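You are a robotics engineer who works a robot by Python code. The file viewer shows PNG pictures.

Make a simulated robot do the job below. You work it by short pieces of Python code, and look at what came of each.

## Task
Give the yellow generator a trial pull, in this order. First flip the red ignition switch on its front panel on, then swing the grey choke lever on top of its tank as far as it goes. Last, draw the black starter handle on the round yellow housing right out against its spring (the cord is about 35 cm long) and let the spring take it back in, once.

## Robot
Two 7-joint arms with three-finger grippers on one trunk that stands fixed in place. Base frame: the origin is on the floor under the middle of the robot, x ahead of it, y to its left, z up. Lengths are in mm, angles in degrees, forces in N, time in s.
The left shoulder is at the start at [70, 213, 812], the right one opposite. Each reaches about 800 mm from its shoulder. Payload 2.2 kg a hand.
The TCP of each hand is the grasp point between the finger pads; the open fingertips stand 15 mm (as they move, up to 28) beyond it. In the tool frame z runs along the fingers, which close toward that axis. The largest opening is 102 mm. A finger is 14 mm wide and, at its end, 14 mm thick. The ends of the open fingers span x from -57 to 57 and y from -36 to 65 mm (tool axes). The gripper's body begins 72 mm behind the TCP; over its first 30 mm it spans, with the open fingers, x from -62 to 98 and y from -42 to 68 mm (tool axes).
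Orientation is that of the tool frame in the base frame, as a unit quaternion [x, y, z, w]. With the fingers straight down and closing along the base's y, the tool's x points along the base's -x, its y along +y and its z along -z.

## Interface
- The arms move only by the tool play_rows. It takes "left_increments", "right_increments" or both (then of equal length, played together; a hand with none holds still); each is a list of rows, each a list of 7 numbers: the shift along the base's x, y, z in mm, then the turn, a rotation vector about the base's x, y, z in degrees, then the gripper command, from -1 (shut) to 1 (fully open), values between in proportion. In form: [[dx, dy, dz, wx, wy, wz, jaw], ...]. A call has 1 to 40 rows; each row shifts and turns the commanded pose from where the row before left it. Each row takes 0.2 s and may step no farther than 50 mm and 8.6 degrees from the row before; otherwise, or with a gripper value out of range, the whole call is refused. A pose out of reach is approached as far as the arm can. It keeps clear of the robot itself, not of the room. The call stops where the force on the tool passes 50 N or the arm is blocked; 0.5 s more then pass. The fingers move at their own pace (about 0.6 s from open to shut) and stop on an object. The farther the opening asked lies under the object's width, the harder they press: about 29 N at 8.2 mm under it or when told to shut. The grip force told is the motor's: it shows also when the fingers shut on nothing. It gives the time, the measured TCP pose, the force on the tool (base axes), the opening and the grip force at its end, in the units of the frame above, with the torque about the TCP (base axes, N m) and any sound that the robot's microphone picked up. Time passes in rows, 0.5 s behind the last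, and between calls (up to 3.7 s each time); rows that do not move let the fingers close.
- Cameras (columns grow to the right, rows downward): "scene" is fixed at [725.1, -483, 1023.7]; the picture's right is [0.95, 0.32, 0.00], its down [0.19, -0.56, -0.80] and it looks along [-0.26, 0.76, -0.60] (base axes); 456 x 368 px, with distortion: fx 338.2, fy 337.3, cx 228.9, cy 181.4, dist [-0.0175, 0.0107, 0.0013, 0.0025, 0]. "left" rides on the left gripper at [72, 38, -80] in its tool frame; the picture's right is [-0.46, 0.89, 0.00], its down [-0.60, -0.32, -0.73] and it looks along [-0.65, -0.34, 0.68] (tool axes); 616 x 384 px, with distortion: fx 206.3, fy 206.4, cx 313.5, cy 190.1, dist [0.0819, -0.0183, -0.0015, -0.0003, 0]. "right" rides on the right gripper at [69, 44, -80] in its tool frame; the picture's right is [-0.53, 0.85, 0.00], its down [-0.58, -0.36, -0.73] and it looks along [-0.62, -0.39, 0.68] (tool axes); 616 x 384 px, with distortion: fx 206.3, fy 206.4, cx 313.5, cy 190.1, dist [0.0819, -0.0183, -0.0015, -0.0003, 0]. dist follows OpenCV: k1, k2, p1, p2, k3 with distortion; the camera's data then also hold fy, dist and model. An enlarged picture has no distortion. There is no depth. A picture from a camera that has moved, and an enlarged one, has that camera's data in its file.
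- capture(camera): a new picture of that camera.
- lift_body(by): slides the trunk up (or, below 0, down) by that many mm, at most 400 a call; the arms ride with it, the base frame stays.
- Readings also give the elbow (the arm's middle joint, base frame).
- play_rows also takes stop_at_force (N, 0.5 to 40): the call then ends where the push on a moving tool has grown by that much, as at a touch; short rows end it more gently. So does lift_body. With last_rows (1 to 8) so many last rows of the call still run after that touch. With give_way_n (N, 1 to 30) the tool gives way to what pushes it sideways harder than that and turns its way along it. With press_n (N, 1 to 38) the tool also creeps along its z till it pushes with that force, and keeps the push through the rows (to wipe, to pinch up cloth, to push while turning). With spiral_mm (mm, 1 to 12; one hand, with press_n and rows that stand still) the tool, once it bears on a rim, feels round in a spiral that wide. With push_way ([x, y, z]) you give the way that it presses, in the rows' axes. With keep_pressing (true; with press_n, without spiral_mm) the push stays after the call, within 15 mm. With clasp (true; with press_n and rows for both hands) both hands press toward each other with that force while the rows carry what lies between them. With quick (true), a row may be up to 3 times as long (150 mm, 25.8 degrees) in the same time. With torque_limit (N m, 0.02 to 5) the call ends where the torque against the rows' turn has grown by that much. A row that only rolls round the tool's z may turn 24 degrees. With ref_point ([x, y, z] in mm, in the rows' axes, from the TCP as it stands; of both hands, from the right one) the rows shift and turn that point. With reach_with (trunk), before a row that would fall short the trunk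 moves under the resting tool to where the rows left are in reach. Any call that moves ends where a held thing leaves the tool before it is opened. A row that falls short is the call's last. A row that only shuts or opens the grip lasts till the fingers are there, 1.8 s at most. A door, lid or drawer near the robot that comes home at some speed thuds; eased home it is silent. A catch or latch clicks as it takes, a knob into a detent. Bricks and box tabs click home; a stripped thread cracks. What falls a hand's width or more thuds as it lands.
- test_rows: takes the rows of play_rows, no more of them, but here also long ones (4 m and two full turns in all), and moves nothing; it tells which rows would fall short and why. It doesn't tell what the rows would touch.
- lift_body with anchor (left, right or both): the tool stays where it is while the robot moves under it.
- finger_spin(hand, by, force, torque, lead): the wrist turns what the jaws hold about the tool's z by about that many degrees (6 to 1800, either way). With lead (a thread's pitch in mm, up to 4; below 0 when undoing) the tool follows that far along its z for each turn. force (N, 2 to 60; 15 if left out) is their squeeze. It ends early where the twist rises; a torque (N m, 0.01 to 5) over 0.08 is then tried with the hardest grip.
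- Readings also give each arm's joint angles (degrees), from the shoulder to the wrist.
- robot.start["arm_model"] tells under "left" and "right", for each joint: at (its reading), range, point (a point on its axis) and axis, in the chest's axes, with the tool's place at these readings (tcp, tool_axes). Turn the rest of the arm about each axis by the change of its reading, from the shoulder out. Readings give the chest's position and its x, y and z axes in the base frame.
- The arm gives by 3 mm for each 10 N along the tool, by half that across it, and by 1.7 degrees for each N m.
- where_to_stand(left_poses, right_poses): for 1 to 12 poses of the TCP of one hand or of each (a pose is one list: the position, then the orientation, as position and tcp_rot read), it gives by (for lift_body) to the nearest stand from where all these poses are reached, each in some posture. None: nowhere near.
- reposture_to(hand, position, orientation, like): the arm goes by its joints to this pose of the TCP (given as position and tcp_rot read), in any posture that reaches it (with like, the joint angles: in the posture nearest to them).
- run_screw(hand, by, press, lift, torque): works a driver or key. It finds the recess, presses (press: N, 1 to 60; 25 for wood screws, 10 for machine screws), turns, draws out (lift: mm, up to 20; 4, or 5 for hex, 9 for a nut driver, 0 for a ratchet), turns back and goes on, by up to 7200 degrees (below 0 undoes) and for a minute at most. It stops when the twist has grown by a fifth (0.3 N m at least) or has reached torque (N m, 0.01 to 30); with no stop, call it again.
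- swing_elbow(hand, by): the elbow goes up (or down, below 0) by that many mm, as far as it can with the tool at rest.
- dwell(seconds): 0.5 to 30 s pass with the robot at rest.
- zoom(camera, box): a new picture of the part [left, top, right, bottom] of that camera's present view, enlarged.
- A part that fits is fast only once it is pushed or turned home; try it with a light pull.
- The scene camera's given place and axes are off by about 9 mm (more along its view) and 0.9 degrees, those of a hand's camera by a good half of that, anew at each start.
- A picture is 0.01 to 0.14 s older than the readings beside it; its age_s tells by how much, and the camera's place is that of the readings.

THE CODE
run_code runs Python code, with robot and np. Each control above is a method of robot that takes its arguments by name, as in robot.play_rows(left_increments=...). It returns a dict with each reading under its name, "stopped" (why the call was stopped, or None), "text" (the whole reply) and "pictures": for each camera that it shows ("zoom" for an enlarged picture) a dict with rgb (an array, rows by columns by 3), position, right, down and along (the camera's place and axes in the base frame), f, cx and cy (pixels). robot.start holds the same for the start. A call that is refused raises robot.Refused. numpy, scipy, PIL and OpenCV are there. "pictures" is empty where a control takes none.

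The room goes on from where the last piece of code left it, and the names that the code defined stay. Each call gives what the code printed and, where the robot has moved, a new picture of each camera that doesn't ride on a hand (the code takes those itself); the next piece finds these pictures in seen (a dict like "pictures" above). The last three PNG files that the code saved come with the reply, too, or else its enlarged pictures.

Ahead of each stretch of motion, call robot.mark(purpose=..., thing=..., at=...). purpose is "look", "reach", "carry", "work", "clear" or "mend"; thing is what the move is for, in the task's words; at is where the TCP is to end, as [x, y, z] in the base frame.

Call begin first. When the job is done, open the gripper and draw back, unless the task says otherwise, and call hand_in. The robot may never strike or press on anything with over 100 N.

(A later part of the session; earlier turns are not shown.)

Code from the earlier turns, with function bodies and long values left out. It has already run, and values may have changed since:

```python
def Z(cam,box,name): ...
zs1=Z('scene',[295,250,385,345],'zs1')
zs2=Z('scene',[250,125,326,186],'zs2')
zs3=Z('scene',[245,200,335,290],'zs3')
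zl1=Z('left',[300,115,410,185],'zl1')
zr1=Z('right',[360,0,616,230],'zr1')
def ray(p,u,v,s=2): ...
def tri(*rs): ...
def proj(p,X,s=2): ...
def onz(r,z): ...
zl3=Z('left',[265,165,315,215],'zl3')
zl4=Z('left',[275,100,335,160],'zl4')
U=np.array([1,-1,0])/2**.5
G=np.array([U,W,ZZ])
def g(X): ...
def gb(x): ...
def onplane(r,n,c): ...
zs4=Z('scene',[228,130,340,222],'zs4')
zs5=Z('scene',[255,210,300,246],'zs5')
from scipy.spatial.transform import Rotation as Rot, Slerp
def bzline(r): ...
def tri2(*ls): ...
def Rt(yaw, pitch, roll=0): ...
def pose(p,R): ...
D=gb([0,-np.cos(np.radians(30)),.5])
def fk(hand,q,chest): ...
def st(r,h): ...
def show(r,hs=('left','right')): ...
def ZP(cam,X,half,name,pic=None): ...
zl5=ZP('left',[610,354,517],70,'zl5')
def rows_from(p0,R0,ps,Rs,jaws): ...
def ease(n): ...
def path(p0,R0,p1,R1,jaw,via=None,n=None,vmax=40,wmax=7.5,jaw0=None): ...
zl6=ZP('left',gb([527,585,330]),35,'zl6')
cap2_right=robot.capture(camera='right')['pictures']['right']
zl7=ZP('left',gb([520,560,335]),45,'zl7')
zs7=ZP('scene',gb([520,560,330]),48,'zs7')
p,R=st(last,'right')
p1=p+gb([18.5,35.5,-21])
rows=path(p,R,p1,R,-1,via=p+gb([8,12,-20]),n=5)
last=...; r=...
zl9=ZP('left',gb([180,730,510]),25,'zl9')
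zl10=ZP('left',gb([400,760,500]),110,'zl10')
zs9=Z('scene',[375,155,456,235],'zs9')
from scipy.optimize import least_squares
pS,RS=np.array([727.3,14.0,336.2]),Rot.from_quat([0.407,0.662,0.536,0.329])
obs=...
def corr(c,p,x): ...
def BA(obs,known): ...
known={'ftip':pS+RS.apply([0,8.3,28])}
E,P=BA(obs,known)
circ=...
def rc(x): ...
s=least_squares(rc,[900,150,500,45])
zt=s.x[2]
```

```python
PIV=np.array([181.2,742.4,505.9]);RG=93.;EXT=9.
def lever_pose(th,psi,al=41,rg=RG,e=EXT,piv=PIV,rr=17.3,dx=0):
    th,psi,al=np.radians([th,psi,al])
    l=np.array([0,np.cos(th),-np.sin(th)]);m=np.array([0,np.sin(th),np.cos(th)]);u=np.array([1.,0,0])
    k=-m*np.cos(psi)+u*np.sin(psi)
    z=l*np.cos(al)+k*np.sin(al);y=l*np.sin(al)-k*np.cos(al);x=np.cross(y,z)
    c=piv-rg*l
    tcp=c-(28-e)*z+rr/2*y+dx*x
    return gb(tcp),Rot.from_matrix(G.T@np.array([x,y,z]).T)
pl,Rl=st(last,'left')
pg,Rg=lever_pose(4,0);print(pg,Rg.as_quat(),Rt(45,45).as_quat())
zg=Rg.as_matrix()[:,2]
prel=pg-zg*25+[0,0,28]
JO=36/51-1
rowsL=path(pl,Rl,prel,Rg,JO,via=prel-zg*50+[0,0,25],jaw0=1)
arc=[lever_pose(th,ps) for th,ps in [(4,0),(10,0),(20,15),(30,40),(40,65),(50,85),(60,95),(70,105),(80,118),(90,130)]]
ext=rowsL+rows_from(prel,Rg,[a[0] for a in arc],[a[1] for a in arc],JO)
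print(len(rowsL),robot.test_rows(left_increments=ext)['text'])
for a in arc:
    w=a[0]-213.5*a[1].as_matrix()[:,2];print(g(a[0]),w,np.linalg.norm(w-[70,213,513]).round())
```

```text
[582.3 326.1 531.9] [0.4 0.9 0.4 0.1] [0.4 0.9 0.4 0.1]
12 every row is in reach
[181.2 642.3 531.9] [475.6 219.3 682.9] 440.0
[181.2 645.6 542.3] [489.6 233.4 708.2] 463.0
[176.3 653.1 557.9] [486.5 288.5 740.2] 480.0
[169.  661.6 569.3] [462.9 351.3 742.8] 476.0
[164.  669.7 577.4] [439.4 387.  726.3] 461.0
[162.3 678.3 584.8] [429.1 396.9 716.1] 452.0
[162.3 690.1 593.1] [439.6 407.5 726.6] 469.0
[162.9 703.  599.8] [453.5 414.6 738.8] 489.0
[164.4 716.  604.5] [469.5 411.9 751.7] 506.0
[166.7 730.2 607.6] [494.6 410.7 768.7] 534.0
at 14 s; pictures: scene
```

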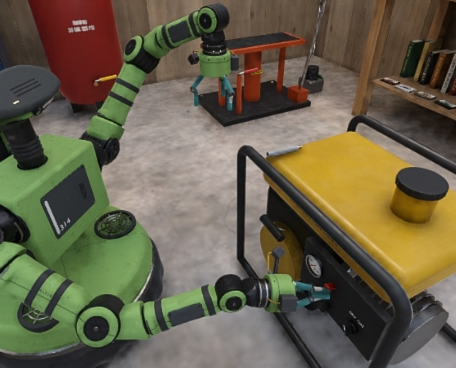

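```python
pr,Rr=st(last,'right')
pr1=gb([465,465,350])
robot.mark(purpose='clear',thing='red ignition switch',at=[float(v) for v in pr1])
r=robot.play_rows(right_increments=path(pr,Rr,pr1,Rr,-1,via=gb([505,490,340]),vmax=32))
robot.mark(purpose='reach',thing='grey choke lever',at=[float(v) for v in prel])
r=robot.play_rows(left_increments=rowsL);show(r);last=r
cap4_left=robot.capture(camera='left')['pictures']['left']
zl11=ZP('left',gb([181,660,530]),150,'zl11')
zs11=ZP('scene',gb([181,640,550]),45,'zs11')
```

```text
t 18.4 stopped None chest [-0.1, 0.1, 512.6]
left [571.4, 313.2, 576.9] g [182.6 625.5 576.9] [0.352, 0.855, 0.353, 0.145] F [-0.1, 0.5, -0.1] Fg [-0.4  0.3 -0.1] T [0.03, -0.06, 0.01] gap 35.5 0.1 q [-39.1, 143.0, 56.5, 90.2, 83.5, -89.6, -3.5] elbow [241.5, 376.7, 699.6]
right [690.2, -1.8, 343.8] g [489.3 486.8 343.8] [0.406, 0.663, 0.537, 0.329] F [-1.1, 0.0, 0.6] Fg [-0.8 -0.8  0.6] T [0.02, -0.01, -0.02] gap 0.0 28.7 q [37.4, 3.5, -27.2, 85.3, -164.0, 39.0, -85.4] elbow [272.6, -219.3, 288.9]
left joints allow a turn about the tool's z of [170.0, -180.0]
zl11 2.13 times; it has an f, cx and cy of its own (385, 616, 3) {'position': array([499.7, 343.8, 661.9]), 'right': array([0.8, 0.1, 0.6]), 'down': array([-0.1, -1. ,  0.3]), 'along': array([ 0.6, -0.3, -0.7]), 'f': 438.6, 'cx': 333.8, 'cy': 308.8, 'age_s': 0.05}
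zs11 5.07 times; it has an f, cx and cy of its own (373, 456, 3) {'position': array([ 725.1, -483. , 1023.7]), 'right': array([0.9, 0.3, 0. ]), 'down': array([ 0.2, -0.6, -0.8]), 'along': array([-0.3,  0.8, -0.6]), 'f': 1713.8, 'cx': 4.5, 'cy': 379.0, 'age_s': 0.035}
at 18 s; pictures: scene, zl11.png, zs11.png
```

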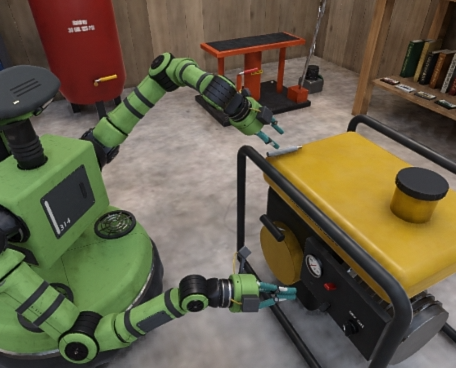

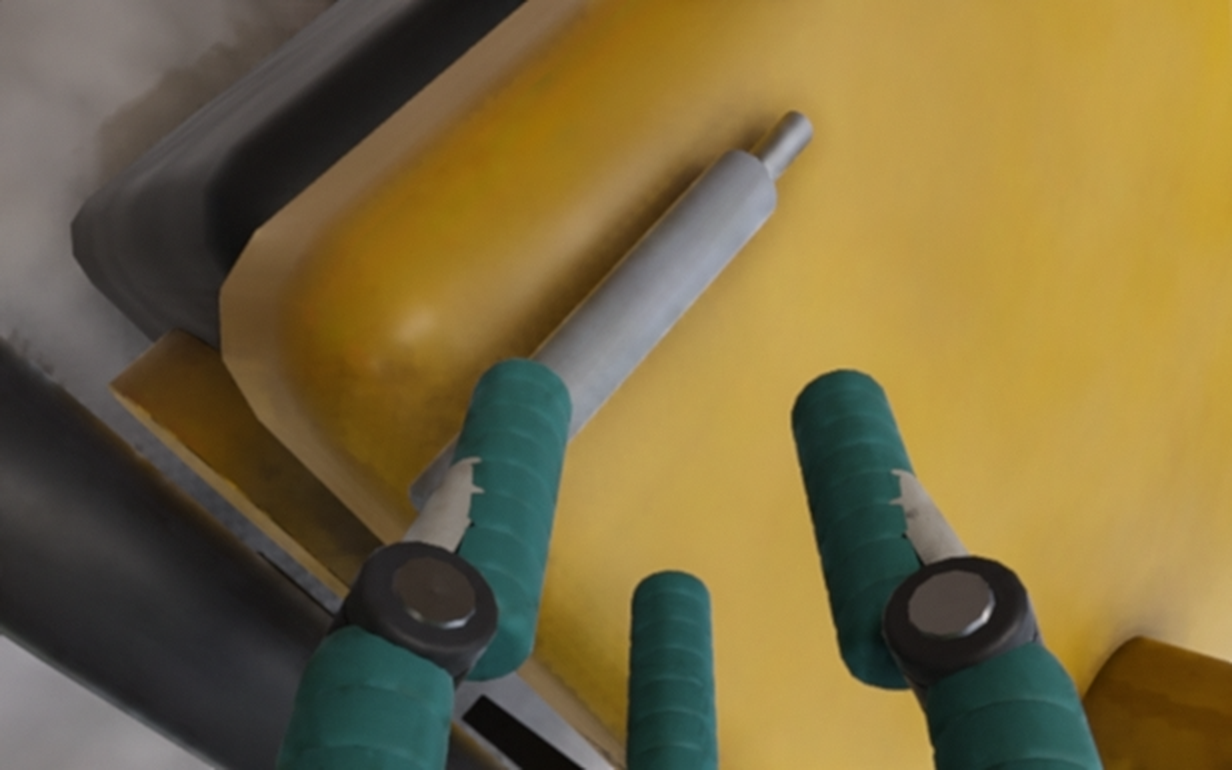

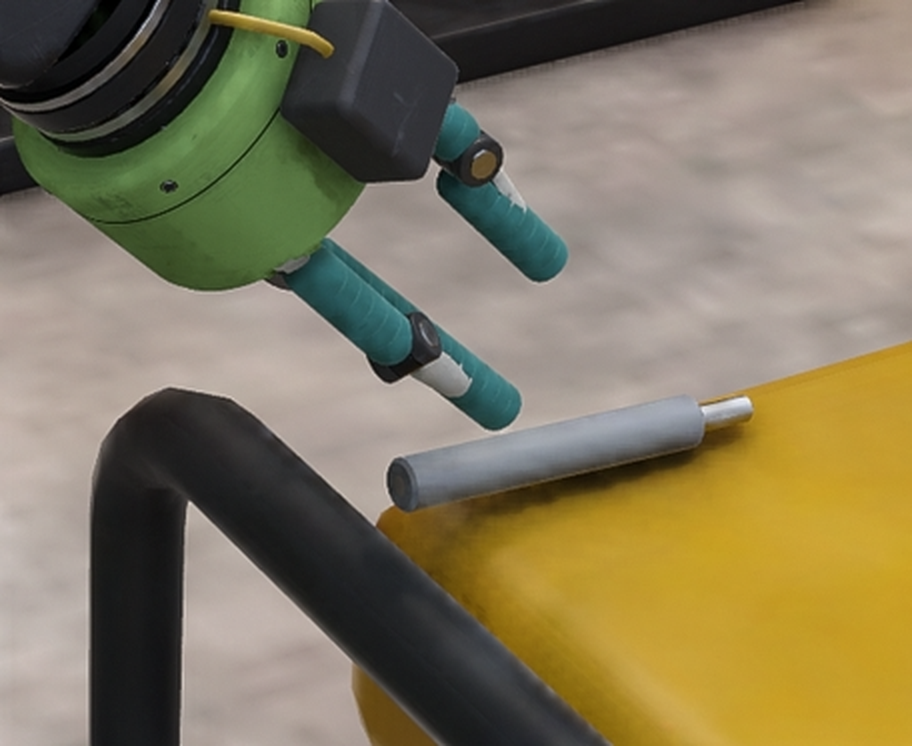

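```python
pL,RL=st(last,'left');rr=35.5/2+7
obs['lpiv'].append(('l',zl11,799,125))
obs['lfT']=[('s',zs11,553,267),('l',zl11,838,398)]
obs['lfR']=[('s',zs11,505,415),('l',zl11,670,588)]
obs['lge']=[('s',zs2,557,286),('l',zl11,750,176),('l',zl9,505,368),('l',zl1,800,435)]
known['lfT']=pL+RL.apply([0,rr,27]);known['lfR']=pL+RL.apply([-rr*.866,-rr/2,27])
E,P=BA(obs,known)
for n in ('lfT','lfR'): print(n,RL.inv().apply(P[n]-pL))
zc=corr('l',zl11,E)
print(proj(zc,pL+RL.apply([rr*.866,-rr/2,27])),proj(zc,P['ltip']))
print('rail',tri2(bzline(ray(corr('s',zs4,E),500,470)),bzline(ray(corr('l',zl4,E),680,560)),bzline(ray(corr('r',zr1,E),1000,250)),bzline(ray(zc,110,590))))
s=least_squares(rc,[900,150,500,45]);print('neck',g(s.x[:3]),s.x[3],s.fun)
for c,p_,u,v in [('s',zs2,560,325),('s',zs2,400,368),('l',zl9,450,215),('l',zl1,780,385)]:
    print('shadow',c,g(onplane(ray(corr(c,p_,E),u,v),U,g(P['lge'])[0])))
```

```text
cost 13.305956857121267 
 [[-2.83, 2.65, -11.17, -0.1, -0.12, 0.54], [-3.11, 1.62, -1.32, 0.37, 0.23, -0.23], [-3.04, 1.72, -2.13, 0.29, 0.1, 0.07]]
ltip [181.2 619.6 516.8]
lpiv [180.5 739.4 508. ]
hl [232.4 583.9 331.7]
hr [329.6 584.9 331.7]
gauge [459.2 593.3 351.1]
ptr [668.4 602.1 397.7]
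pbl [412.3 602.  243.4]
led [460.6 597.8 281.5]
rt [530.8 575.  338.8]
bt [529.9 575.3 269.8]
ftip [513.7 551.8 338.9]
lfT [182.6 663.  575.8]
lfR [204.9 635.5 549. ]
lge [180.5 719.7 509.5]
lfT [-0.2 25.8 27.3]
lfR [-22.4 -12.7  26.7]
[530.2 390.7] [440.5 518.8]
rail (array([577. , 529.9]), [1.4, 1.1, 1.7, 1.1])
neck [519.1 801.  498.9] 43.40943163698429 [ 1.3  0.8 -0.6 -0.7  0.4  1.2  0.8  0.8 -2.9 -1.2]
shadow s [180.5 722.5 497.6]
shadow s [180.5 675.1 498.7]
shadow l [180.5 718.5 495.9]
shadow l [180.5 718.1 493.8]
at 18 s; pictures: none, as the robot has not moved
```

```python
PIV=np.array([180.5,739.5,507.5]);RG=92.
def LP(th,psi,**k): return lever_pose(th,psi,rg=k.pop('rg',RG),piv=PIV,**k)
pg,Rg=LP(4.2,0)
rows=path(pL,RL,pg,Rg,JO,via=pg+[0,0,16]-zg*8,n=6)
robot.mark(purpose='reach',thing='grey choke lever',at=[float(v) for v in pg])
r=robot.play_rows(left_increments=rows,stop_at_force=6);show(r,['left']);last=r
JG=14.5/51-1
if r['stopped'] is None:
    r=robot.play_rows(left_increments=[[0,0,0,0,0,0,JG]]*2);show(r,['left']);last=r
zl12=ZP('left',gb([181,665,520]),150,'zl12')
zs12=ZP('scene',gb([181,650,530]),40,'zs12')
```

```text
t 20.7 stopped None chest [-0.1, 0.1, 512.6]
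left [580.3, 325.8, 533.7] g [180.  640.7 533.7] [0.355, 0.853, 0.352, 0.147] F [-0.5, -0.1, -0.2] Fg [-0.3 -0.4 -0.2] T [-0.01, 0.01, 0.02] gap 35.5 0.1 q [-42.1, 140.5, 53.6, 93.8, 79.8, -85.1, -0.5] elbow [249.0, 388.5, 684.3]
left joints allow a turn about the tool's z of [170.0, -170.0]
t 26.0 stopped None chest [-0.1, 0.1, 512.6]
left [580.4, 325.5, 533.4] g [180.2 640.6 533.4] [0.357, 0.852, 0.353, 0.147] F [-0.7, 0.3, -0.3] Fg [-0.7 -0.3 -0.3] T [0.0, -0.02, 0.02] gap 17.0 14.8 q [-42.1, 140.5, 53.6, 93.8, 79.8, -85.0, -0.4] elbow [249.0, 388.5, 684.3]
left_mean force [-0.04, -0.19, -0.09]
right_mean force [0.03, 0.02, -0.03]
left joints allow a turn about the tool's z of [170.0, -170.0]
zl12 2.11 times; it has an f, cx and cy of its own (385, 616, 3) {'position': array([508.8, 355.7, 617.9]), 'right': array([0.8, 0.1, 0.6]), 'down': array([-0.1, -0.9,  0.3]), 'along': array([ 0.6, -0.3, -0.7]), 'f': 435.3, 'cx': 289.5, 'cy': 273.8, 'age_s': 0.032}
zs12 5.70 times; it has an f, cx and cy of its own (373, 456, 3) {'position': array([ 725.1, -483. , 1023.7]), 'right': array([0.9, 0.3, 0. ]), 'down': array([ 0.2, -0.6, -0.8]), 'along': array([-0.3,  0.8, -0.6]), 'f': 1926.2, 'cx': -40.2, 'cy': 371.4, 'age_s': 0.051}
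at 26 s; pictures: scene, zl12.png, zs12.png
```

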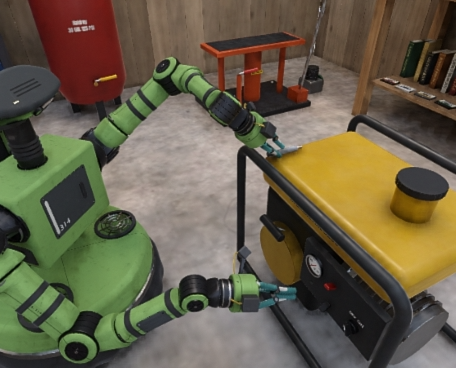

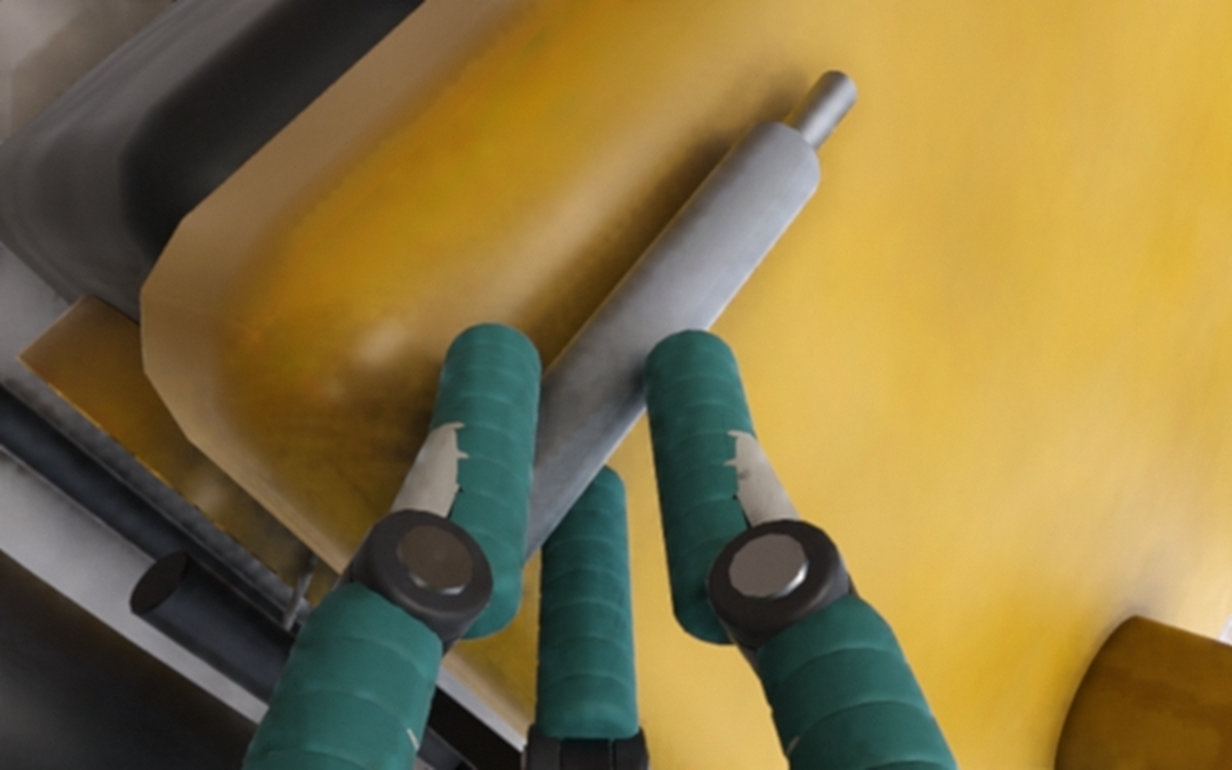

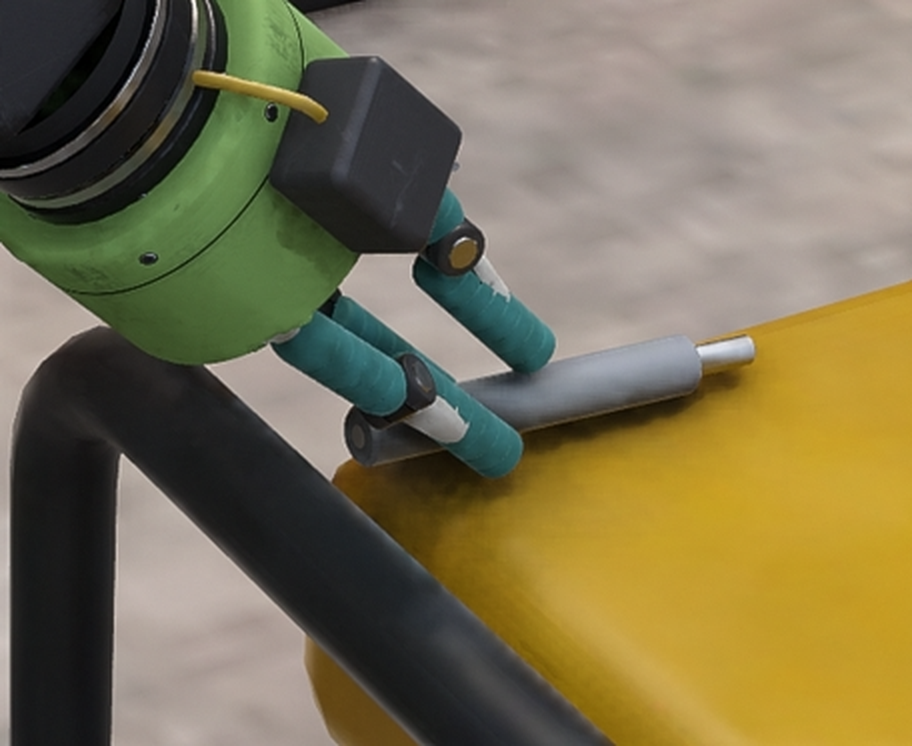

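```python
def arc_rows(seq,jaw,**k):
    A=[LP(th,ps,**k) for th,ps in seq]
    return rows_from(A[0][0],A[0][1],[a[0] for a in A[1:]],[a[1] for a in A[1:]],jaw),A[-1][0]
seq=[(4.2,0),(5,0),(6,0),(7.2,0),(9,0),(11,1),(13.5,3),(16,6),(19,10),(22,15)]
rows,end=arc_rows(seq,JG)
robot.mark(purpose='work',thing='grey choke lever',at=[float(v) for v in end])
r=robot.play_rows(left_increments=rows,stop_at_force=9);show(r,['left']);last=r;print(g(end))
zl13=ZP('left',gb([181,665,530]),150,'zl13')
zs13=ZP('scene',gb([181,650,540]),40,'zs13')
```

```text
t 27.9 stopped stopped in row 7 (left hand): the force on the tool changed by as much as was asked; the commanded pose now lies on the row's line, as far along as the tool got chest [0.1, 0.2, 512.8]
left [581.6, 327.8, 536.4] g [179.5 643.  536.4] [0.361, 0.872, 0.302, 0.132] F [1.8, 0.9, -1.5] Fg [ 0.6  1.9 -1.5] T [-0.14, -0.07, 0.04] gap 17.0 17.3 q [-42.9, 140.7, 55.2, 87.7, 86.4, -85.4, -6.2] elbow [249.0, 389.4, 682.0]
left joints allow a turn about the tool's z of [160.0, -180.0]
stopped in row 7 (left hand) the force on the tool changed by as much as was asked; the commanded pose now lies on the row's line, as far along as the tool got
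[175.6 653.  562.2]
zl13 2.11 times; it has an f, cx and cy of its own (385, 616, 3) {'position': array([516.5, 365.4, 622. ]), 'right': array([0.8, 0.2, 0.6]), 'down': array([-0.1, -0.9,  0.4]), 'along': array([ 0.6, -0.4, -0.7]), 'f': 434.6, 'cx': 270.4, 'cy': 261.7, 'age_s': 0.034}
zs13 5.70 times; it has an f, cx and cy of its own (373, 456, 3) {'position': array([ 725.1, -483. , 1023.7]), 'right': array([0.9, 0.3, 0. ]), 'down': array([ 0.2, -0.6, -0.8]), 'along': array([-0.3,  0.8, -0.6]), 'f': 1926.2, 'cx': -40.2, 'cy': 388.7, 'age_s': 0.02}
at 28 s; pictures: scene, zl13.png, zs13.png
```

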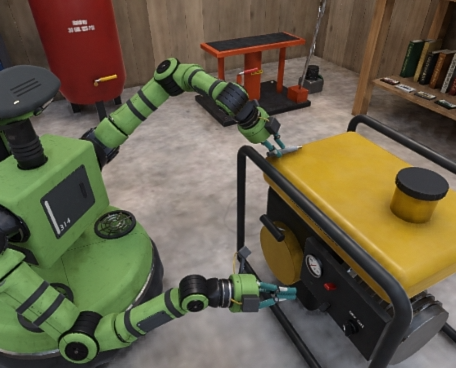

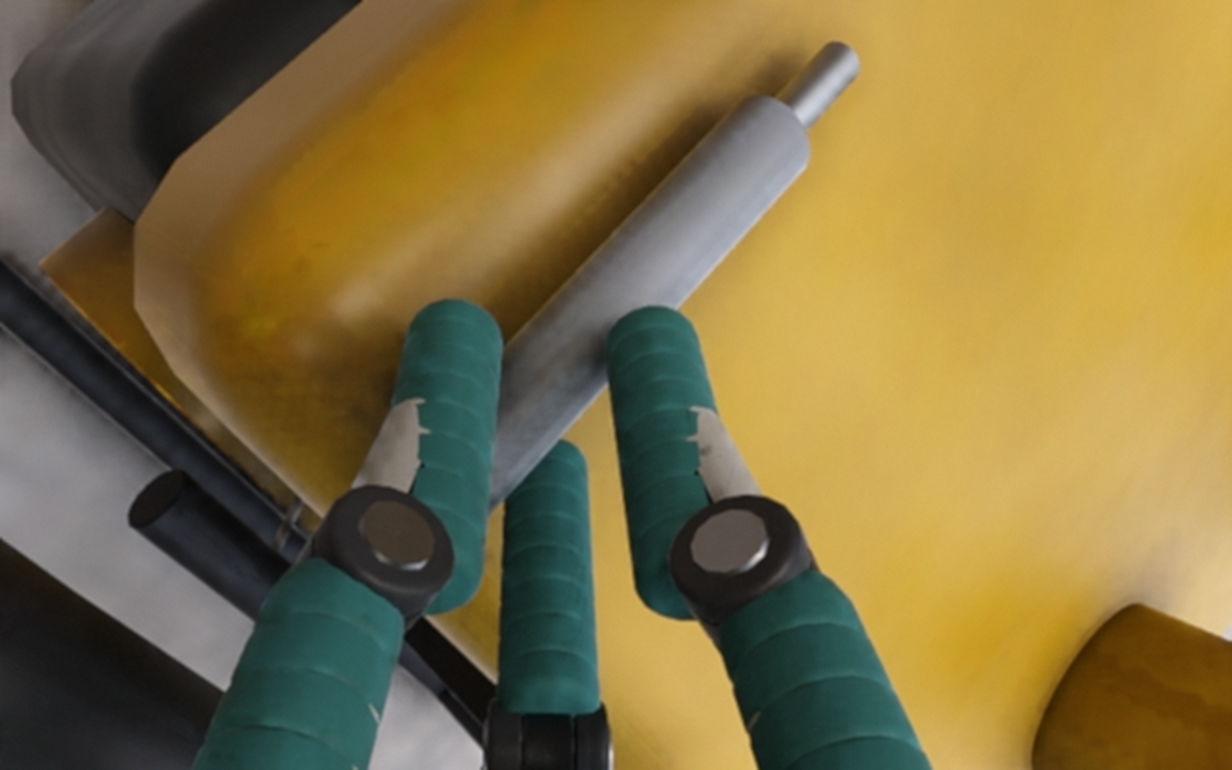

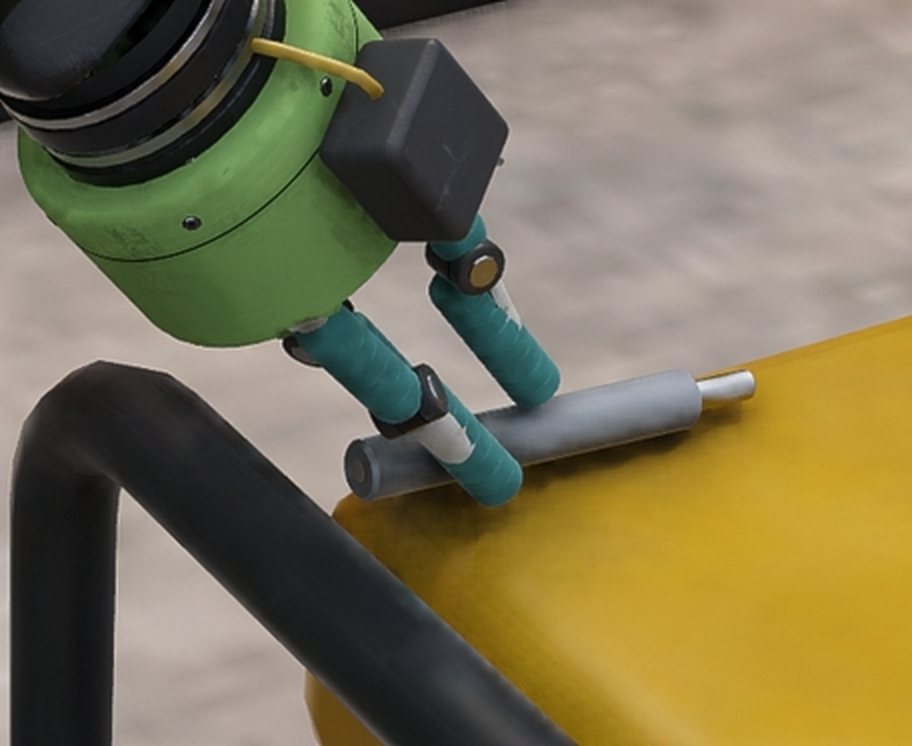

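```python
pl,Rl=st(last,'left');PV=gb(PIV)
def vrows(p,R,angs,jaw):
    ps=[PV+Rot.from_euler('z',a,degrees=True).apply(p-PV) for a in angs]
    return rows_from(p,R,ps,[Rot.from_euler('z',a,degrees=True)*R for a in angs],jaw),ps[-1]
rows,end=vrows(pl,Rl,[0.7,1.5,2.4,3.5,5,7,9.5,12],JG)
robot.mark(purpose='work',thing='grey choke lever',at=[float(v) for v in end])
r=robot.play_rows(left_increments=rows,stop_at_force=9);show(r,['left']);last=r;print(g(end))
zl14=ZP('left',gb([181,665,530]),150,'zl14')
zs14=ZP('scene',gb([181,650,540]),40,'zs14')
```

```text
t 30.1 stopped None chest [0.1, 0.2, 512.8]
left [596.1, 313.9, 536.8] g [199.5 643.5 536.8] [0.271, 0.905, 0.314, 0.096] F [0.4, 1.0, -2.8] Fg [-0.4  1.  -2.8] T [0.04, 0.11, -0.03] gap 17.0 17.6 q [-54.4, 146.7, 68.3, 76.0, 79.8, -98.2, 0.2] elbow [292.6, 357.4, 659.0]
left joints allow a turn about the tool's z of [170.0, -170.0]
[199.5 644.9 536.4]
zl14 2.12 times; it has an f, cx and cy of its own (385, 616, 3) {'position': array([525.5, 337.9, 623.1]), 'right': array([0.8, 0.3, 0.6]), 'down': array([ 0.1, -0.9,  0.4]), 'along': array([ 0.6, -0.2, -0.7]), 'f': 438.3, 'cx': 287.4, 'cy': 306.7, 'age_s': 0.044}
zs14 5.70 times; it has an f, cx and cy of its own (373, 456, 3) {'position': array([ 725.1, -483. , 1023.7]), 'right': array([0.9, 0.3, 0. ]), 'down': array([ 0.2, -0.6, -0.8]), 'along': array([-0.3,  0.8, -0.6]), 'f': 1926.2, 'cx': -40.2, 'cy': 388.7, 'age_s': 0.03}
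at 30 s; pictures: scene, zl14.png, zs14.png
```

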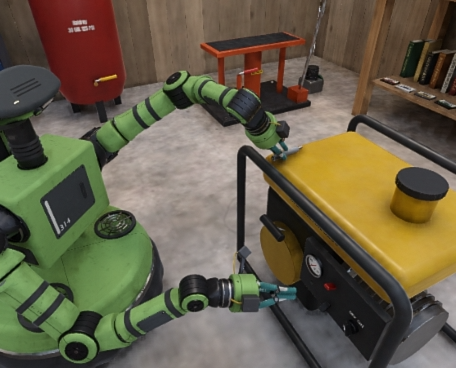

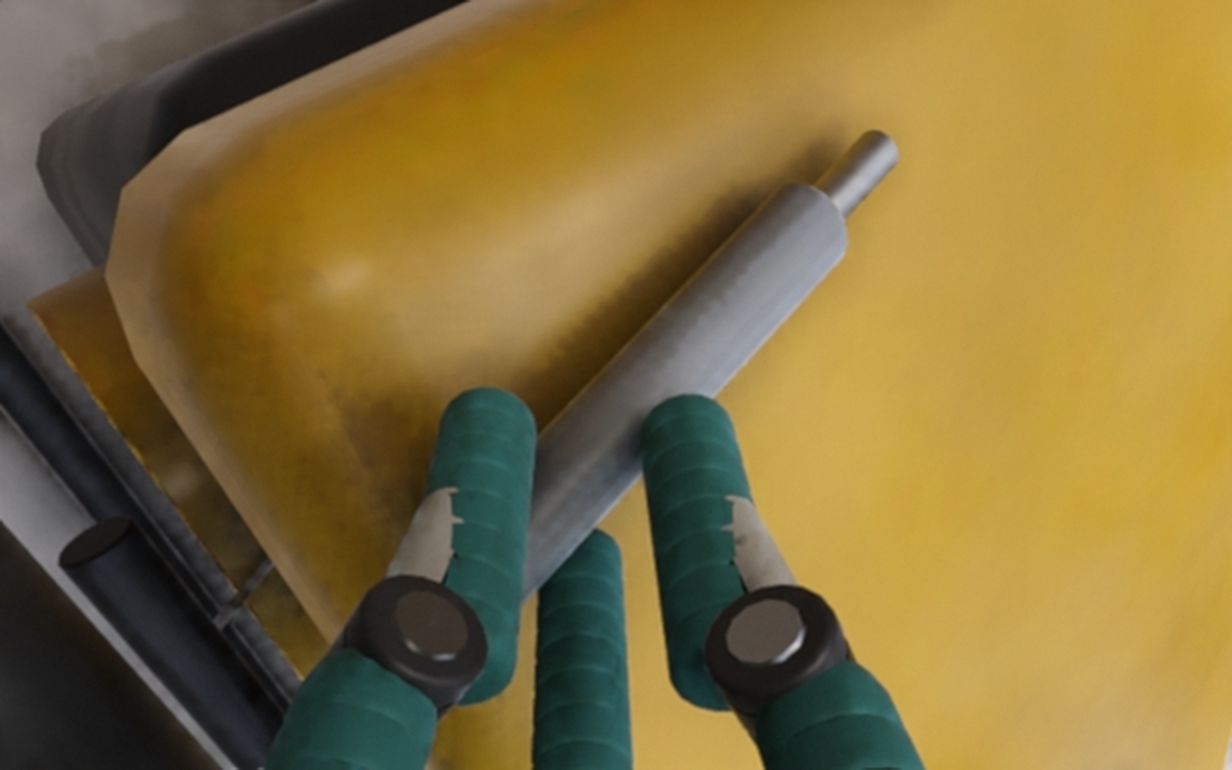

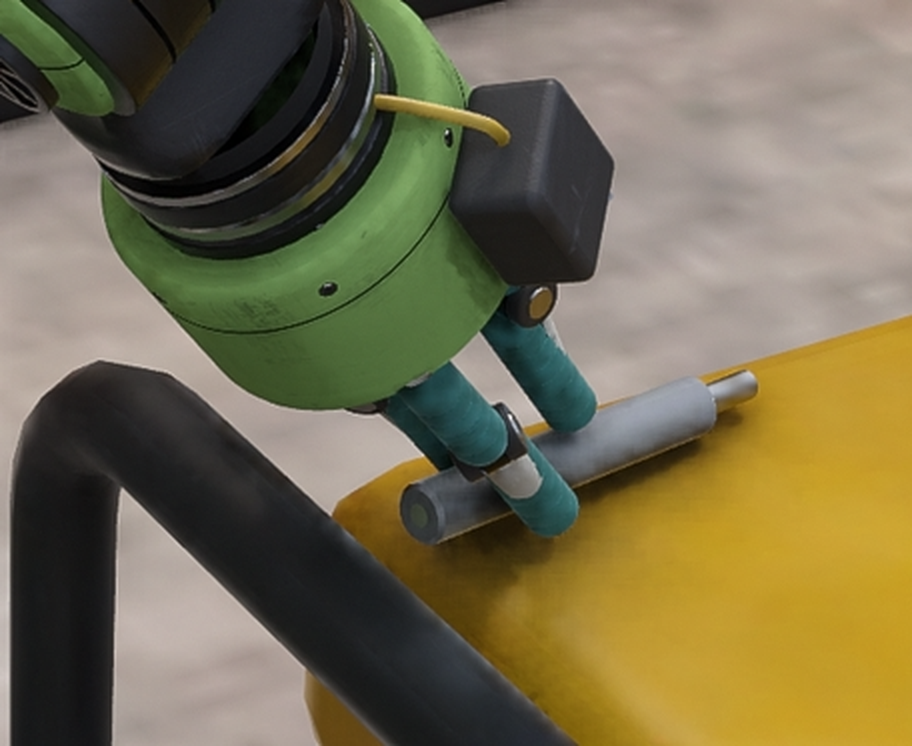

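```python
pl,Rl=st(last,'left')
M=Rl.as_matrix();h0=np.degrees(np.arctan2(M[1,2],M[0,2]));p0_=np.degrees(-np.arcsin(M[2,2]))
ro0=(Rt(h0,p0_).inv()*Rl).as_rotvec(degrees=True)[2];print(h0,p0_,ro0)
def fing(r): return np.array([[.866*r,-.5*r,22],[-.866*r,-.5*r,22],[0,r,22]])
c0=pl+Rl.apply(fing(15.5)[0]);print('finger',g(c0),np.linalg.norm((c0-PV)[:2]))
def sm(t): t=np.clip(t,0,1);return 3*t*t-2*t**3
def segd(a0,a1,b0,b1):
    A=a0+np.linspace(0,1,40)[:,None]*(a1-a0);d=b1-b0
    t=np.clip((A-b0)@d/(d@d),0,1);return np.linalg.norm(A-b0-t[:,None]*d,axis=1).min()
def swing_pose(i):
    dphi=1.9*i
    op=17+(46-17)*min(1,i/7);r_=op/2+7
    t=sm(i/24)
    R=Rt(h0+(22-h0)*t,p0_+(50-p0_)*t,ro0+(-42-ro0)*t)
    c=PV+Rot.from_euler('z',dphi,degrees=True).apply(c0-PV);c[2]=c0[2]+(513-c0[2])*sm(i/8)
    return c-R.apply(fing(r_)[0]),R,op,r_,dphi
SP=[swing_pose(i) for i in range(1,41)]
for p_,R_,op,r_,dphi in SP[::3]:
    ph=np.radians(12+dphi+.9);tip=PV+gb([120*np.sin(ph),-120*np.cos(ph),8.8])
    cl=[segd(p_+R_.apply(f),p_+R_.apply(f-[0,0,42]),PV,tip)-15 for f in fing(r_)]
    k=fing(r_+9)[0]*[1,1,0]+[0,0,-20];b_=fing(38)[0]*[1,1,0]+[0,0,-75]
    ra,rb=gb([110,577,530]),gb([700,577,530])
    print(round(12+dphi),np.array(cl),'rail',round(segd(p_+R_.apply(k),p_+R_.apply(b_),ra,rb)-24),'cam',round(segd(p_+R_.apply([72,38,-80]),p_+R_.apply([80,42,-100]),ra,rb)-40),'reach',round(np.linalg.norm(p_-213.5*R_.as_matrix()[:,2]-[70,213,513])))
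rowsS=rows_from(pl,Rl,[s[0] for s in SP],[s[1] for s in SP],[s[2]/51-1 for s in SP])
print(np.linalg.norm(np.array(rowsS)[:,:3],axis=1))
print(robot.test_rows(left_increments=rowsS)['text'])
```

```text
56.329707127335105 51.668538447530935 -0.3298960346126346
finger [185.  648.2 514.7] 91.41112254781494
14 [ 1.1 -0.6  3.4] rail 15 cam 59 reach 495
20 [ 1.   9.4 10.6] rail 16 cam 60 reach 503
25 [ 1.1 18.2 19.9] rail 18 cam 60 reach 507
31 [ 1.1 16.5 21.2] rail 20 cam 57 reach 504
37 [ 1.1 15.1 22.1] rail 22 cam 55 reach 500
42 [ 1.1 13.8 22.7] rail 26 cam 53 reach 499
48 [ 1.1 12.6 23. ] rail 31 cam 54 reach 501
54 [ 1.1 11.2 23.4] rail 36 cam 57 reach 506
60 [ 1.1  9.7 24. ] rail 41 cam 62 reach 514
65 [ 1.1  8.6 24.5] rail 47 cam 67 reach 522
71 [ 1.1  8.  24.8] rail 53 cam 74 reach 530
77 [ 1.1  8.2 24.9] rail 60 cam 80 reach 538
82 [ 1.1  9.  24.8] rail 67 cam 87 reach 546
88 [ 1.1 10.4 24.4] rail 74 cam 94 reach 554
[4.8 4.7 4.6 4.5 4.5 4.4 4.4 2.4 2.3 2.3 2.3 2.3 2.3 2.4 2.4 2.5 2.5 2.6
 2.7 2.7 2.8 2.9 2.9 3.  3.  3.  3.  3.  3.  3.  3.  3.  3.  3.  3.  3.
 3.  3.  3.  3. ]
left hand would fall short: row 4, 6, 35, 38 (row 4: joint 1, 2 at its end (1 is at the shoulder); short by 5.0 mm and 1.0 degrees; another posture of the arm reaches the last pose; with reach_with the robot looks for a place from which the rows are in reach)
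at 30 s; pictures: scene
```

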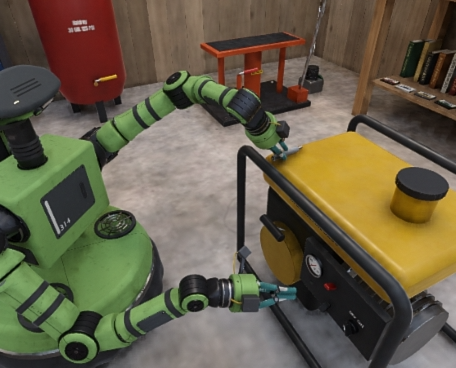

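```python
def swing_pose(i,h1,p1,ro1,N):
    dphi=1.9*i
    op=17+(46-17)*min(1,i/6);r_=op/2+7
    t=1-(1-min(1,max(0,i-0.7)/N))**1.6
    R=Rt(h0+(h1-h0)*t,p0_+(p1-p0_)*t,ro0+(ro1-ro0)*t)
    c=PV+Rot.from_euler('z',dphi,degrees=True).apply(c0-PV);c[2]=c0[2]+(513-c0[2])*sm(i/8)
    return c-R.apply(fing(r_)[0]),R,op,r_,dphi
for par in [(10,45,-45,36),(5,45,-45,40),(0,45,-45,40),(5,40,-45,40)]:
    SP=[swing_pose(i,*par) for i in range(1,41)]
    rowsS=rows_from(pl,Rl,[s[0] for s in SP],[s[1] for s in SP],[s[2]/51-1 for s in SP])
    print(par,robot.test_rows(left_increments=rowsS)['text'])
    for p_,R_,op,r_,dphi in SP[1::5]:
        ph=np.radians(12+dphi+.9);tip=PV+gb([120*np.sin(ph),-120*np.cos(ph),8.8])
        cl=[segd(p_+R_.apply(f),p_+R_.apply(f-[0,0,42]),PV,tip)-15 for f in fing(r_)]
        k=fing(r_+9)[0]*[1,1,0]+[0,0,-20];b_=fing(38)[0]*[1,1,0]+[0,0,-75]
        print('  ',round(12+dphi),np.array(cl),'rail',round(segd(p_+R_.apply(k),p_+R_.apply(b_),ra,rb)-24),'cam',round(segd(p_+R_.apply([72,38,-80]),p_+R_.apply([80,42,-100]),ra,rb)-40),'body',round(segd(p_+R_.apply([0,0,-80]),p_+R_.apply([0,0,-140]),ra,rb)-65),'wrist',p_-213.5*R_.as_matrix()[:,2])
```

```text
(10, 45, -45, 36) every row is in reach
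   16 [1.  4.  6.7] rail 15 cam 59 body 9 wrist [525.4 201.8 705.1]
   25 [ 1.1 17.4 21.1] rail 16 cam 58 body 13 wrist [523.9 204.5 706.2]
   35 [ 1.1 13.3 23.3] rail 19 cam 55 body 15 wrist [518.5 213.5 705.1]
   44 [ 1.1  9.9 24.8] rail 25 cam 56 body 18 wrist [518.  226.1 703.9]
   54 [ 1.1  7.8 25.6] rail 33 cam 60 body 24 wrist [521.9 240.7 702.7]
   63 [ 1.1  8.4 25.9] rail 42 cam 69 body 31 wrist [529.2 256.  701.5]
   73 [ 1.1 10.8 25.8] rail 53 cam 80 body 41 wrist [539.1 270.5 700.5]
   82 [ 1.1 14.  25.2] rail 65 cam 92 body 52 wrist [551.1 281.6 700. ]
(5, 45, -45, 40) every row is in reach
   16 [1.  4.  6.7] rail 15 cam 59 body 9 wrist [525.5 201.8 705.1]
   25 [ 1.1 17.  21.1] rail 17 cam 59 body 13 wrist [524.2 204.4 706.3]
   35 [ 1.1 12.3 23.5] rail 20 cam 57 body 15 wrist [519.  213.5 705.3]
   44 [ 1.1  8.6 24.9] rail 26 cam 59 body 18 wrist [518.4 226.4 704.3]
   54 [ 1.1  6.6 25.7] rail 34 cam 65 body 23 wrist [522.1 241.7 703.2]
   63 [ 1.1  7.8 25.9] rail 44 cam 74 body 31 wrist [529.2 258.4 702.1]
   73 [ 1.1 11.2 25.6] rail 55 cam 86 body 41 wrist [538.7 275.3 701.1]
   82 [ 1.1 15.4 24.7] rail 68 cam 100 body 53 wrist [549.7 290.8 700.3]
(0, 45, -45, 40) every row is in reach
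   16 [1.  3.9 6.7] rail 15 cam 59 body 9 wrist [524.9 202.1 705.1]
   25 [ 1.1 16.5 21.3] rail 17 cam 60 body 13 wrist [521.9 206.2 706.3]
   35 [ 1.1 11.4 23.7] rail 20 cam 59 body 14 wrist [515.6 217.2 705.3]
   44 [ 1.1  7.6 25.2] rail 27 cam 61 body 18 wrist [514.7 232.2 704.3]
   54 [ 1.1  6.2 25.8] rail 35 cam 68 body 24 wrist [518.6 249.7 703.2]
   63 [ 1.1  8.4 25.8] rail 46 cam 79 body 32 wrist [526.2 268.3 702.1]
   73 [ 1.1 12.6 25.2] rail 58 cam 93 body 43 wrist [536.5 286.6 701.1]
   82 [ 1.1 17.4 24.1] rail 72 cam 108 body 55 wrist [548.1 303.2 700.3]
(5, 40, -45, 40) every row is in reach
   16 [1.  4.  6.8] rail 15 cam 59 body 8 wrist [525.  201.1 704.5]
   25 [ 1.1 16.8 21.7] rail 16 cam 57 body 11 wrist [521.4 201.6 703.4]
   35 [ 1.1 12.1 24.2] rail 18 cam 54 body 12 wrist [513.4 209.6 700.3]
   44 [ 1.1  8.5 25.8] rail 22 cam 54 body 14 wrist [510.2 222.1 697.2]
   54 [ 1.1  7.  26.6] rail 29 cam 59 body 18 wrist [511.4 237.8 694.2]
   63 [ 1.1  8.9 26.8] rail 38 cam 67 body 25 wrist [516.5 255.2 691.4]
   73 [ 1.1 12.8 26.7] rail 48 cam 78 body 34 wrist [524.4 272.9 689. ]
   82 [ 1.1 17.3 26.1] rail 62 cam 91 body 45 wrist [534.3 289.2 687.2]
at 30 s; pictures: scene
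```

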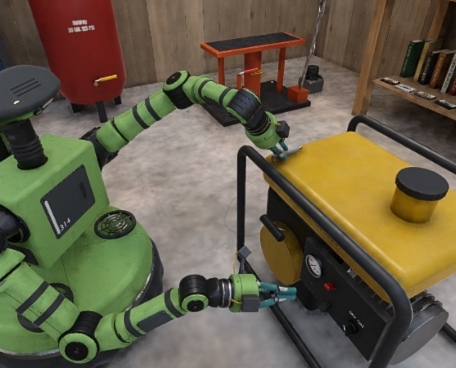

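```python
SP=[swing_pose(i,3,46,-45,40) for i in range(1,41)]
rowsS=rows_from(pl,Rl,[s[0] for s in SP],[s[1] for s in SP],[s[2]/51-1 for s in SP])
robot.mark(purpose='work',thing='grey choke lever',at=[float(v) for v in SP[28][0]])
r=robot.play_rows(left_increments=rowsS,stop_at_force=8);show(r,['left']);last=r
zl15=ZP('left',(PV+np.array(r['left_position']))/2,170,'zl15')
zs15=ZP('scene',gb([230,700,530]),45,'zs15')
```

```text
t 35.1 stopped stopped in row 22 (left hand): the force on the tool changed by as much as was asked; the commanded pose now lies on the row's line, as far along as the tool got chest [-1.2, -0.0, 511.7]
left [651.9, 292.3, 547.1] g [254.3 667.7 547.1] [0.308, 0.881, 0.234, 0.273] F [-2.7, 2.0, 0.8] Fg [-3.3 -0.5  0.8] T [0.07, 0.11, 0.03] gap 44.2 1.0 q [-56.1, 141.2, 72.3, 77.1, 78.8, -77.0, -1.3] elbow [282.6, 381.0, 647.0]
left joints allow a turn about the tool's z of [170.0, -170.0]
stopped in row 22 (left hand) the force on the tool changed by as much as was asked; the commanded pose now lies on the row's line, as far along as the tool got
zl15 1.89 times; it has an f, cx and cy of its own (385, 616, 3) {'position': array([569.8, 347.7, 604.7]), 'right': array([0.7, 0.3, 0.7]), 'down': array([-0.2, -0.8,  0.6]), 'along': array([ 0.7, -0.5, -0.5]), 'f': 390.3, 'cx': 301.8, 'cy': 350.4, 'age_s': 0.035}
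zs15 5.06 times; it has an f, cx and cy of its own (373, 456, 3) {'position': array([ 725.1, -483. , 1023.7]), 'right': array([0.9, 0.3, 0. ]), 'down': array([ 0.2, -0.6, -0.8]), 'along': array([-0.3,  0.8, -0.6]), 'f': 1712.2, 'cx': -137.1, 'cy': 330.7, 'age_s': 0.02}
at 35 s; pictures: scene, zl15.png, zs15.png
```

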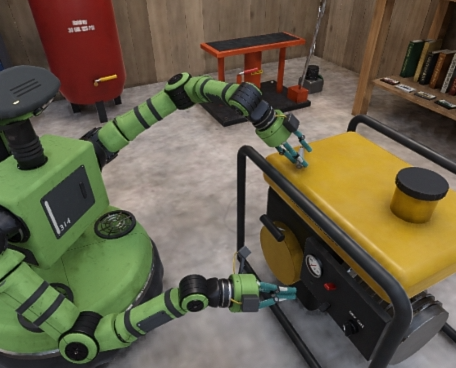

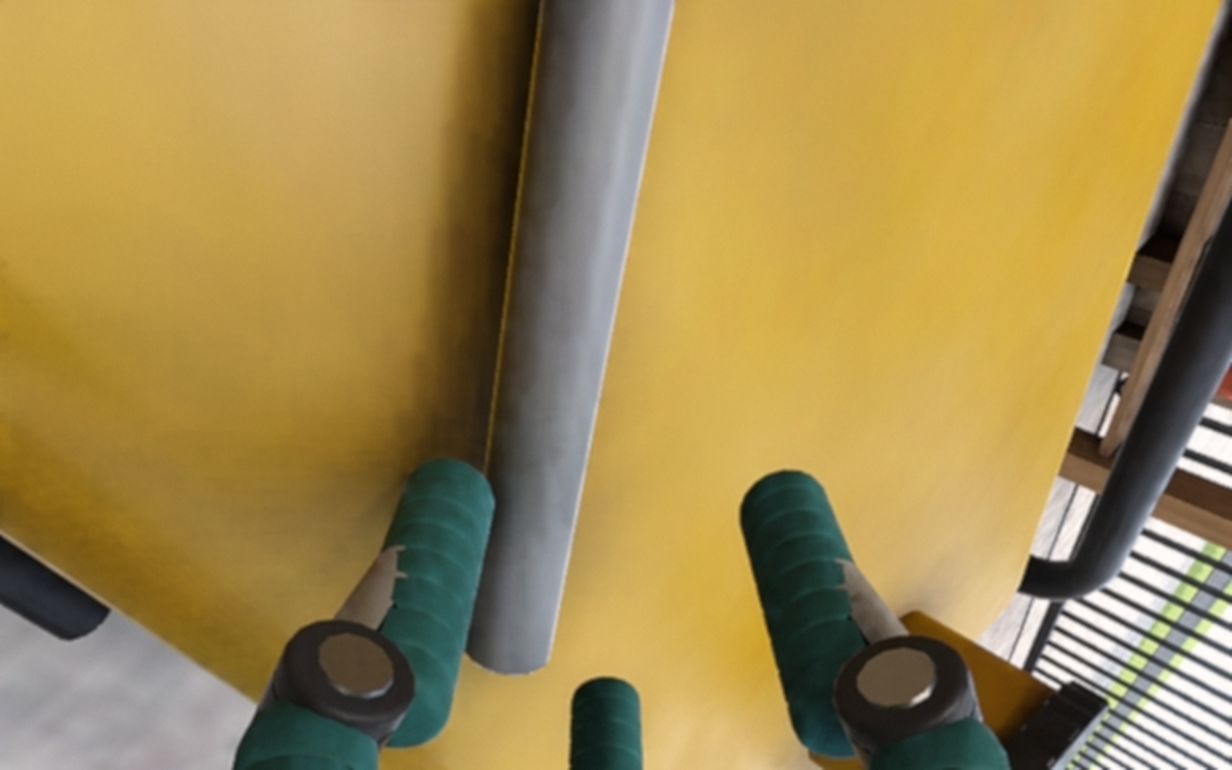

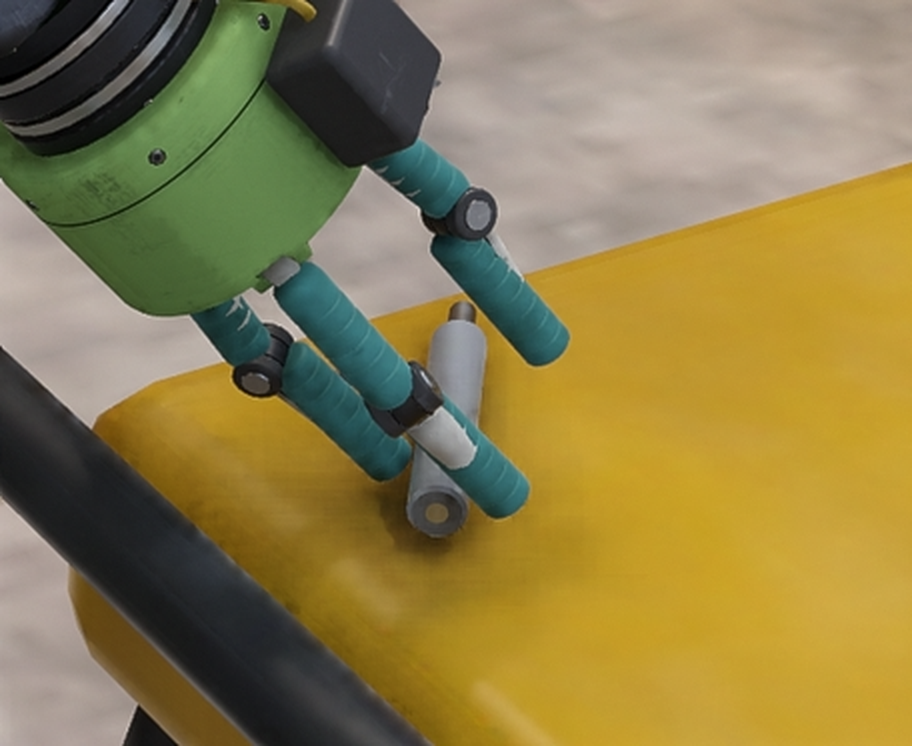

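```python
def lever_angle(pic,u,v):
    t=g(onz(ray(corr('s',pic,E),u,v),516.8))-PIV;return np.degrees(np.arctan2(t[0],-t[1])),np.linalg.norm(t[:2])
print(lever_angle(zs15,437,513),lever_angle(zs14,420,516),lever_angle(zs13,359,470))
show(last)
pr,Rr=st(last,'right')
Hc=(P['hl']+P['hr'])/2;print('handle',g(Hc))
sc=corr('s',zs5,E)
a_=g(Hc)[0]
c1=g(onplane(ray(sc,478,384),U,a_));c2=g(onplane(ray(sc,598,412),U,a_));print(c1,c2,np.degrees(np.arctan2(c1[2]-c2[2],c2[1]-c1[1])),np.degrees(np.arctan2(g(Hc)[2]-c2[2],c2[1]-g(Hc)[1])))
print('handle radius',[np.linalg.norm(g(onplane(ray(sc,u,v),U,329.6))-g(onplane(ray(sc,530,591),U,329.6))).round(1) for u,v in [(604,550),(490,659),(455,635),(560,524)]])
print('housing rim top',g(onplane(ray(sc,540,535),U,a_+15)),g(tri(ray(corr('s',zs3,E),440,700),ray(corr('r',zr1,E),645,128))[0]))
for pitch in (30,35,40,45):
    Rh=Rt(45,pitch);Mh=Rh.as_matrix()
    ph=Hc-6.2*Mh[:,1]-5*Mh[:,2];preh=ph-55*Mh[:,2]
    rowsH=path(pr,Rr,preh,Rh,0.2,via=preh-Mh[:,2]*60,jaw0=-1)
    ext=rowsH+rows_from(preh,Rh,[ph]+[ph+D*s for s in np.arange(30,361,30)],[Rh]*13,0.2)
    print(pitch,len(rowsH),robot.test_rows(right_increments=ext)['text'])
```

```text
(np.float64(49.92370067877878), np.float64(120.01716401350967)) (np.float64(11.972219323571736), np.float64(120.46772205054504)) (np.float64(0.1057555911413188), np.float64(119.98727587957032))
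t 35.1 stopped stopped in row 22 (left hand): the force on the tool changed by as much as was asked; the commanded pose now lies on the row's line, as far along as the tool got chest [-1.2, -0.0, 511.7]
left [651.9, 292.3, 547.1] g [254.3 667.7 547.1] [0.308, 0.881, 0.234, 0.273] F [-2.7, 2.0, 0.8] Fg [-3.3 -0.5  0.8] T [0.07, 0.11, 0.03] gap 44.2 1.0 q [-56.1, 141.2, 72.3, 77.1, 78.8, -77.0, -1.3] elbow [282.6, 381.0, 647.0]
right [689.0, -1.3, 344.7] g [488.1 486.3 344.7] [0.406, 0.663, 0.537, 0.329] F [0.0, 0.8, -0.2] Fg [-0.6  0.6 -0.2] T [0.01, -0.03, 0.01] gap 0.0 29.1 q [37.4, 3.5, -27.2, 85.3, -164.0, 39.1, -85.4] elbow [270.0, -214.9, 286.5]
left joints allow a turn about the tool's z of [170.0, -170.0]
stopped in row 22 (left hand) the force on the tool changed by as much as was asked; the commanded pose now lies on the row's line, as far along as the tool got
handle [281.  584.4 331.7]
[281.  610.  316.9] [281.  632.6 301. ] 35.12232601205773 32.50310423902005
handle radius [np.float64(12.2), np.float64(12.2), np.float64(12.4), np.float64(12.0)]
housing rim top [296.  612.7 298.2] [378.3 600.2 182.7]
30 10 right hand would fall short: row 1, 2, 3, 4, 5, 6, 7, 8, 9, 10, 11, 12, 13, 23 (row 1: the arm would meet the robot's body; short by 22.0 mm and 1.0 degrees; the last pose is in reach with the trunk moved by 250.0 mm; with reach_with the robot looks for a place from which the rows are in reach)
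35 10 right hand would fall short: row 1, 2, 3, 4, 5, 6, 7, 8, 9 (row 1: the arm would meet the robot's body; short by 22.0 mm and 2.0 degrees; another posture of the arm reaches the last pose; with reach_with the robot looks for a place from which the rows are in reach)
40 10 right hand would fall short: row 1, 2, 3, 4, 5, 6, 7, 8, 9 (row 1: the arm would meet the robot's body; short by 22.0 mm and 2.0 degrees; another posture of the arm reaches the last pose; with reach_with the robot looks for a place from which the rows are in reach)
45 10 right hand would fall short: row 1, 2, 3, 4, 5, 6, 7, 8, 9 (row 1: the arm would meet the robot's body; short by 23.0 mm and 2.0 degrees; another posture of the arm reaches the last pose; with reach_with the robot looks for a place from which the rows are in reach)
at 35 s; pictures: scene
```

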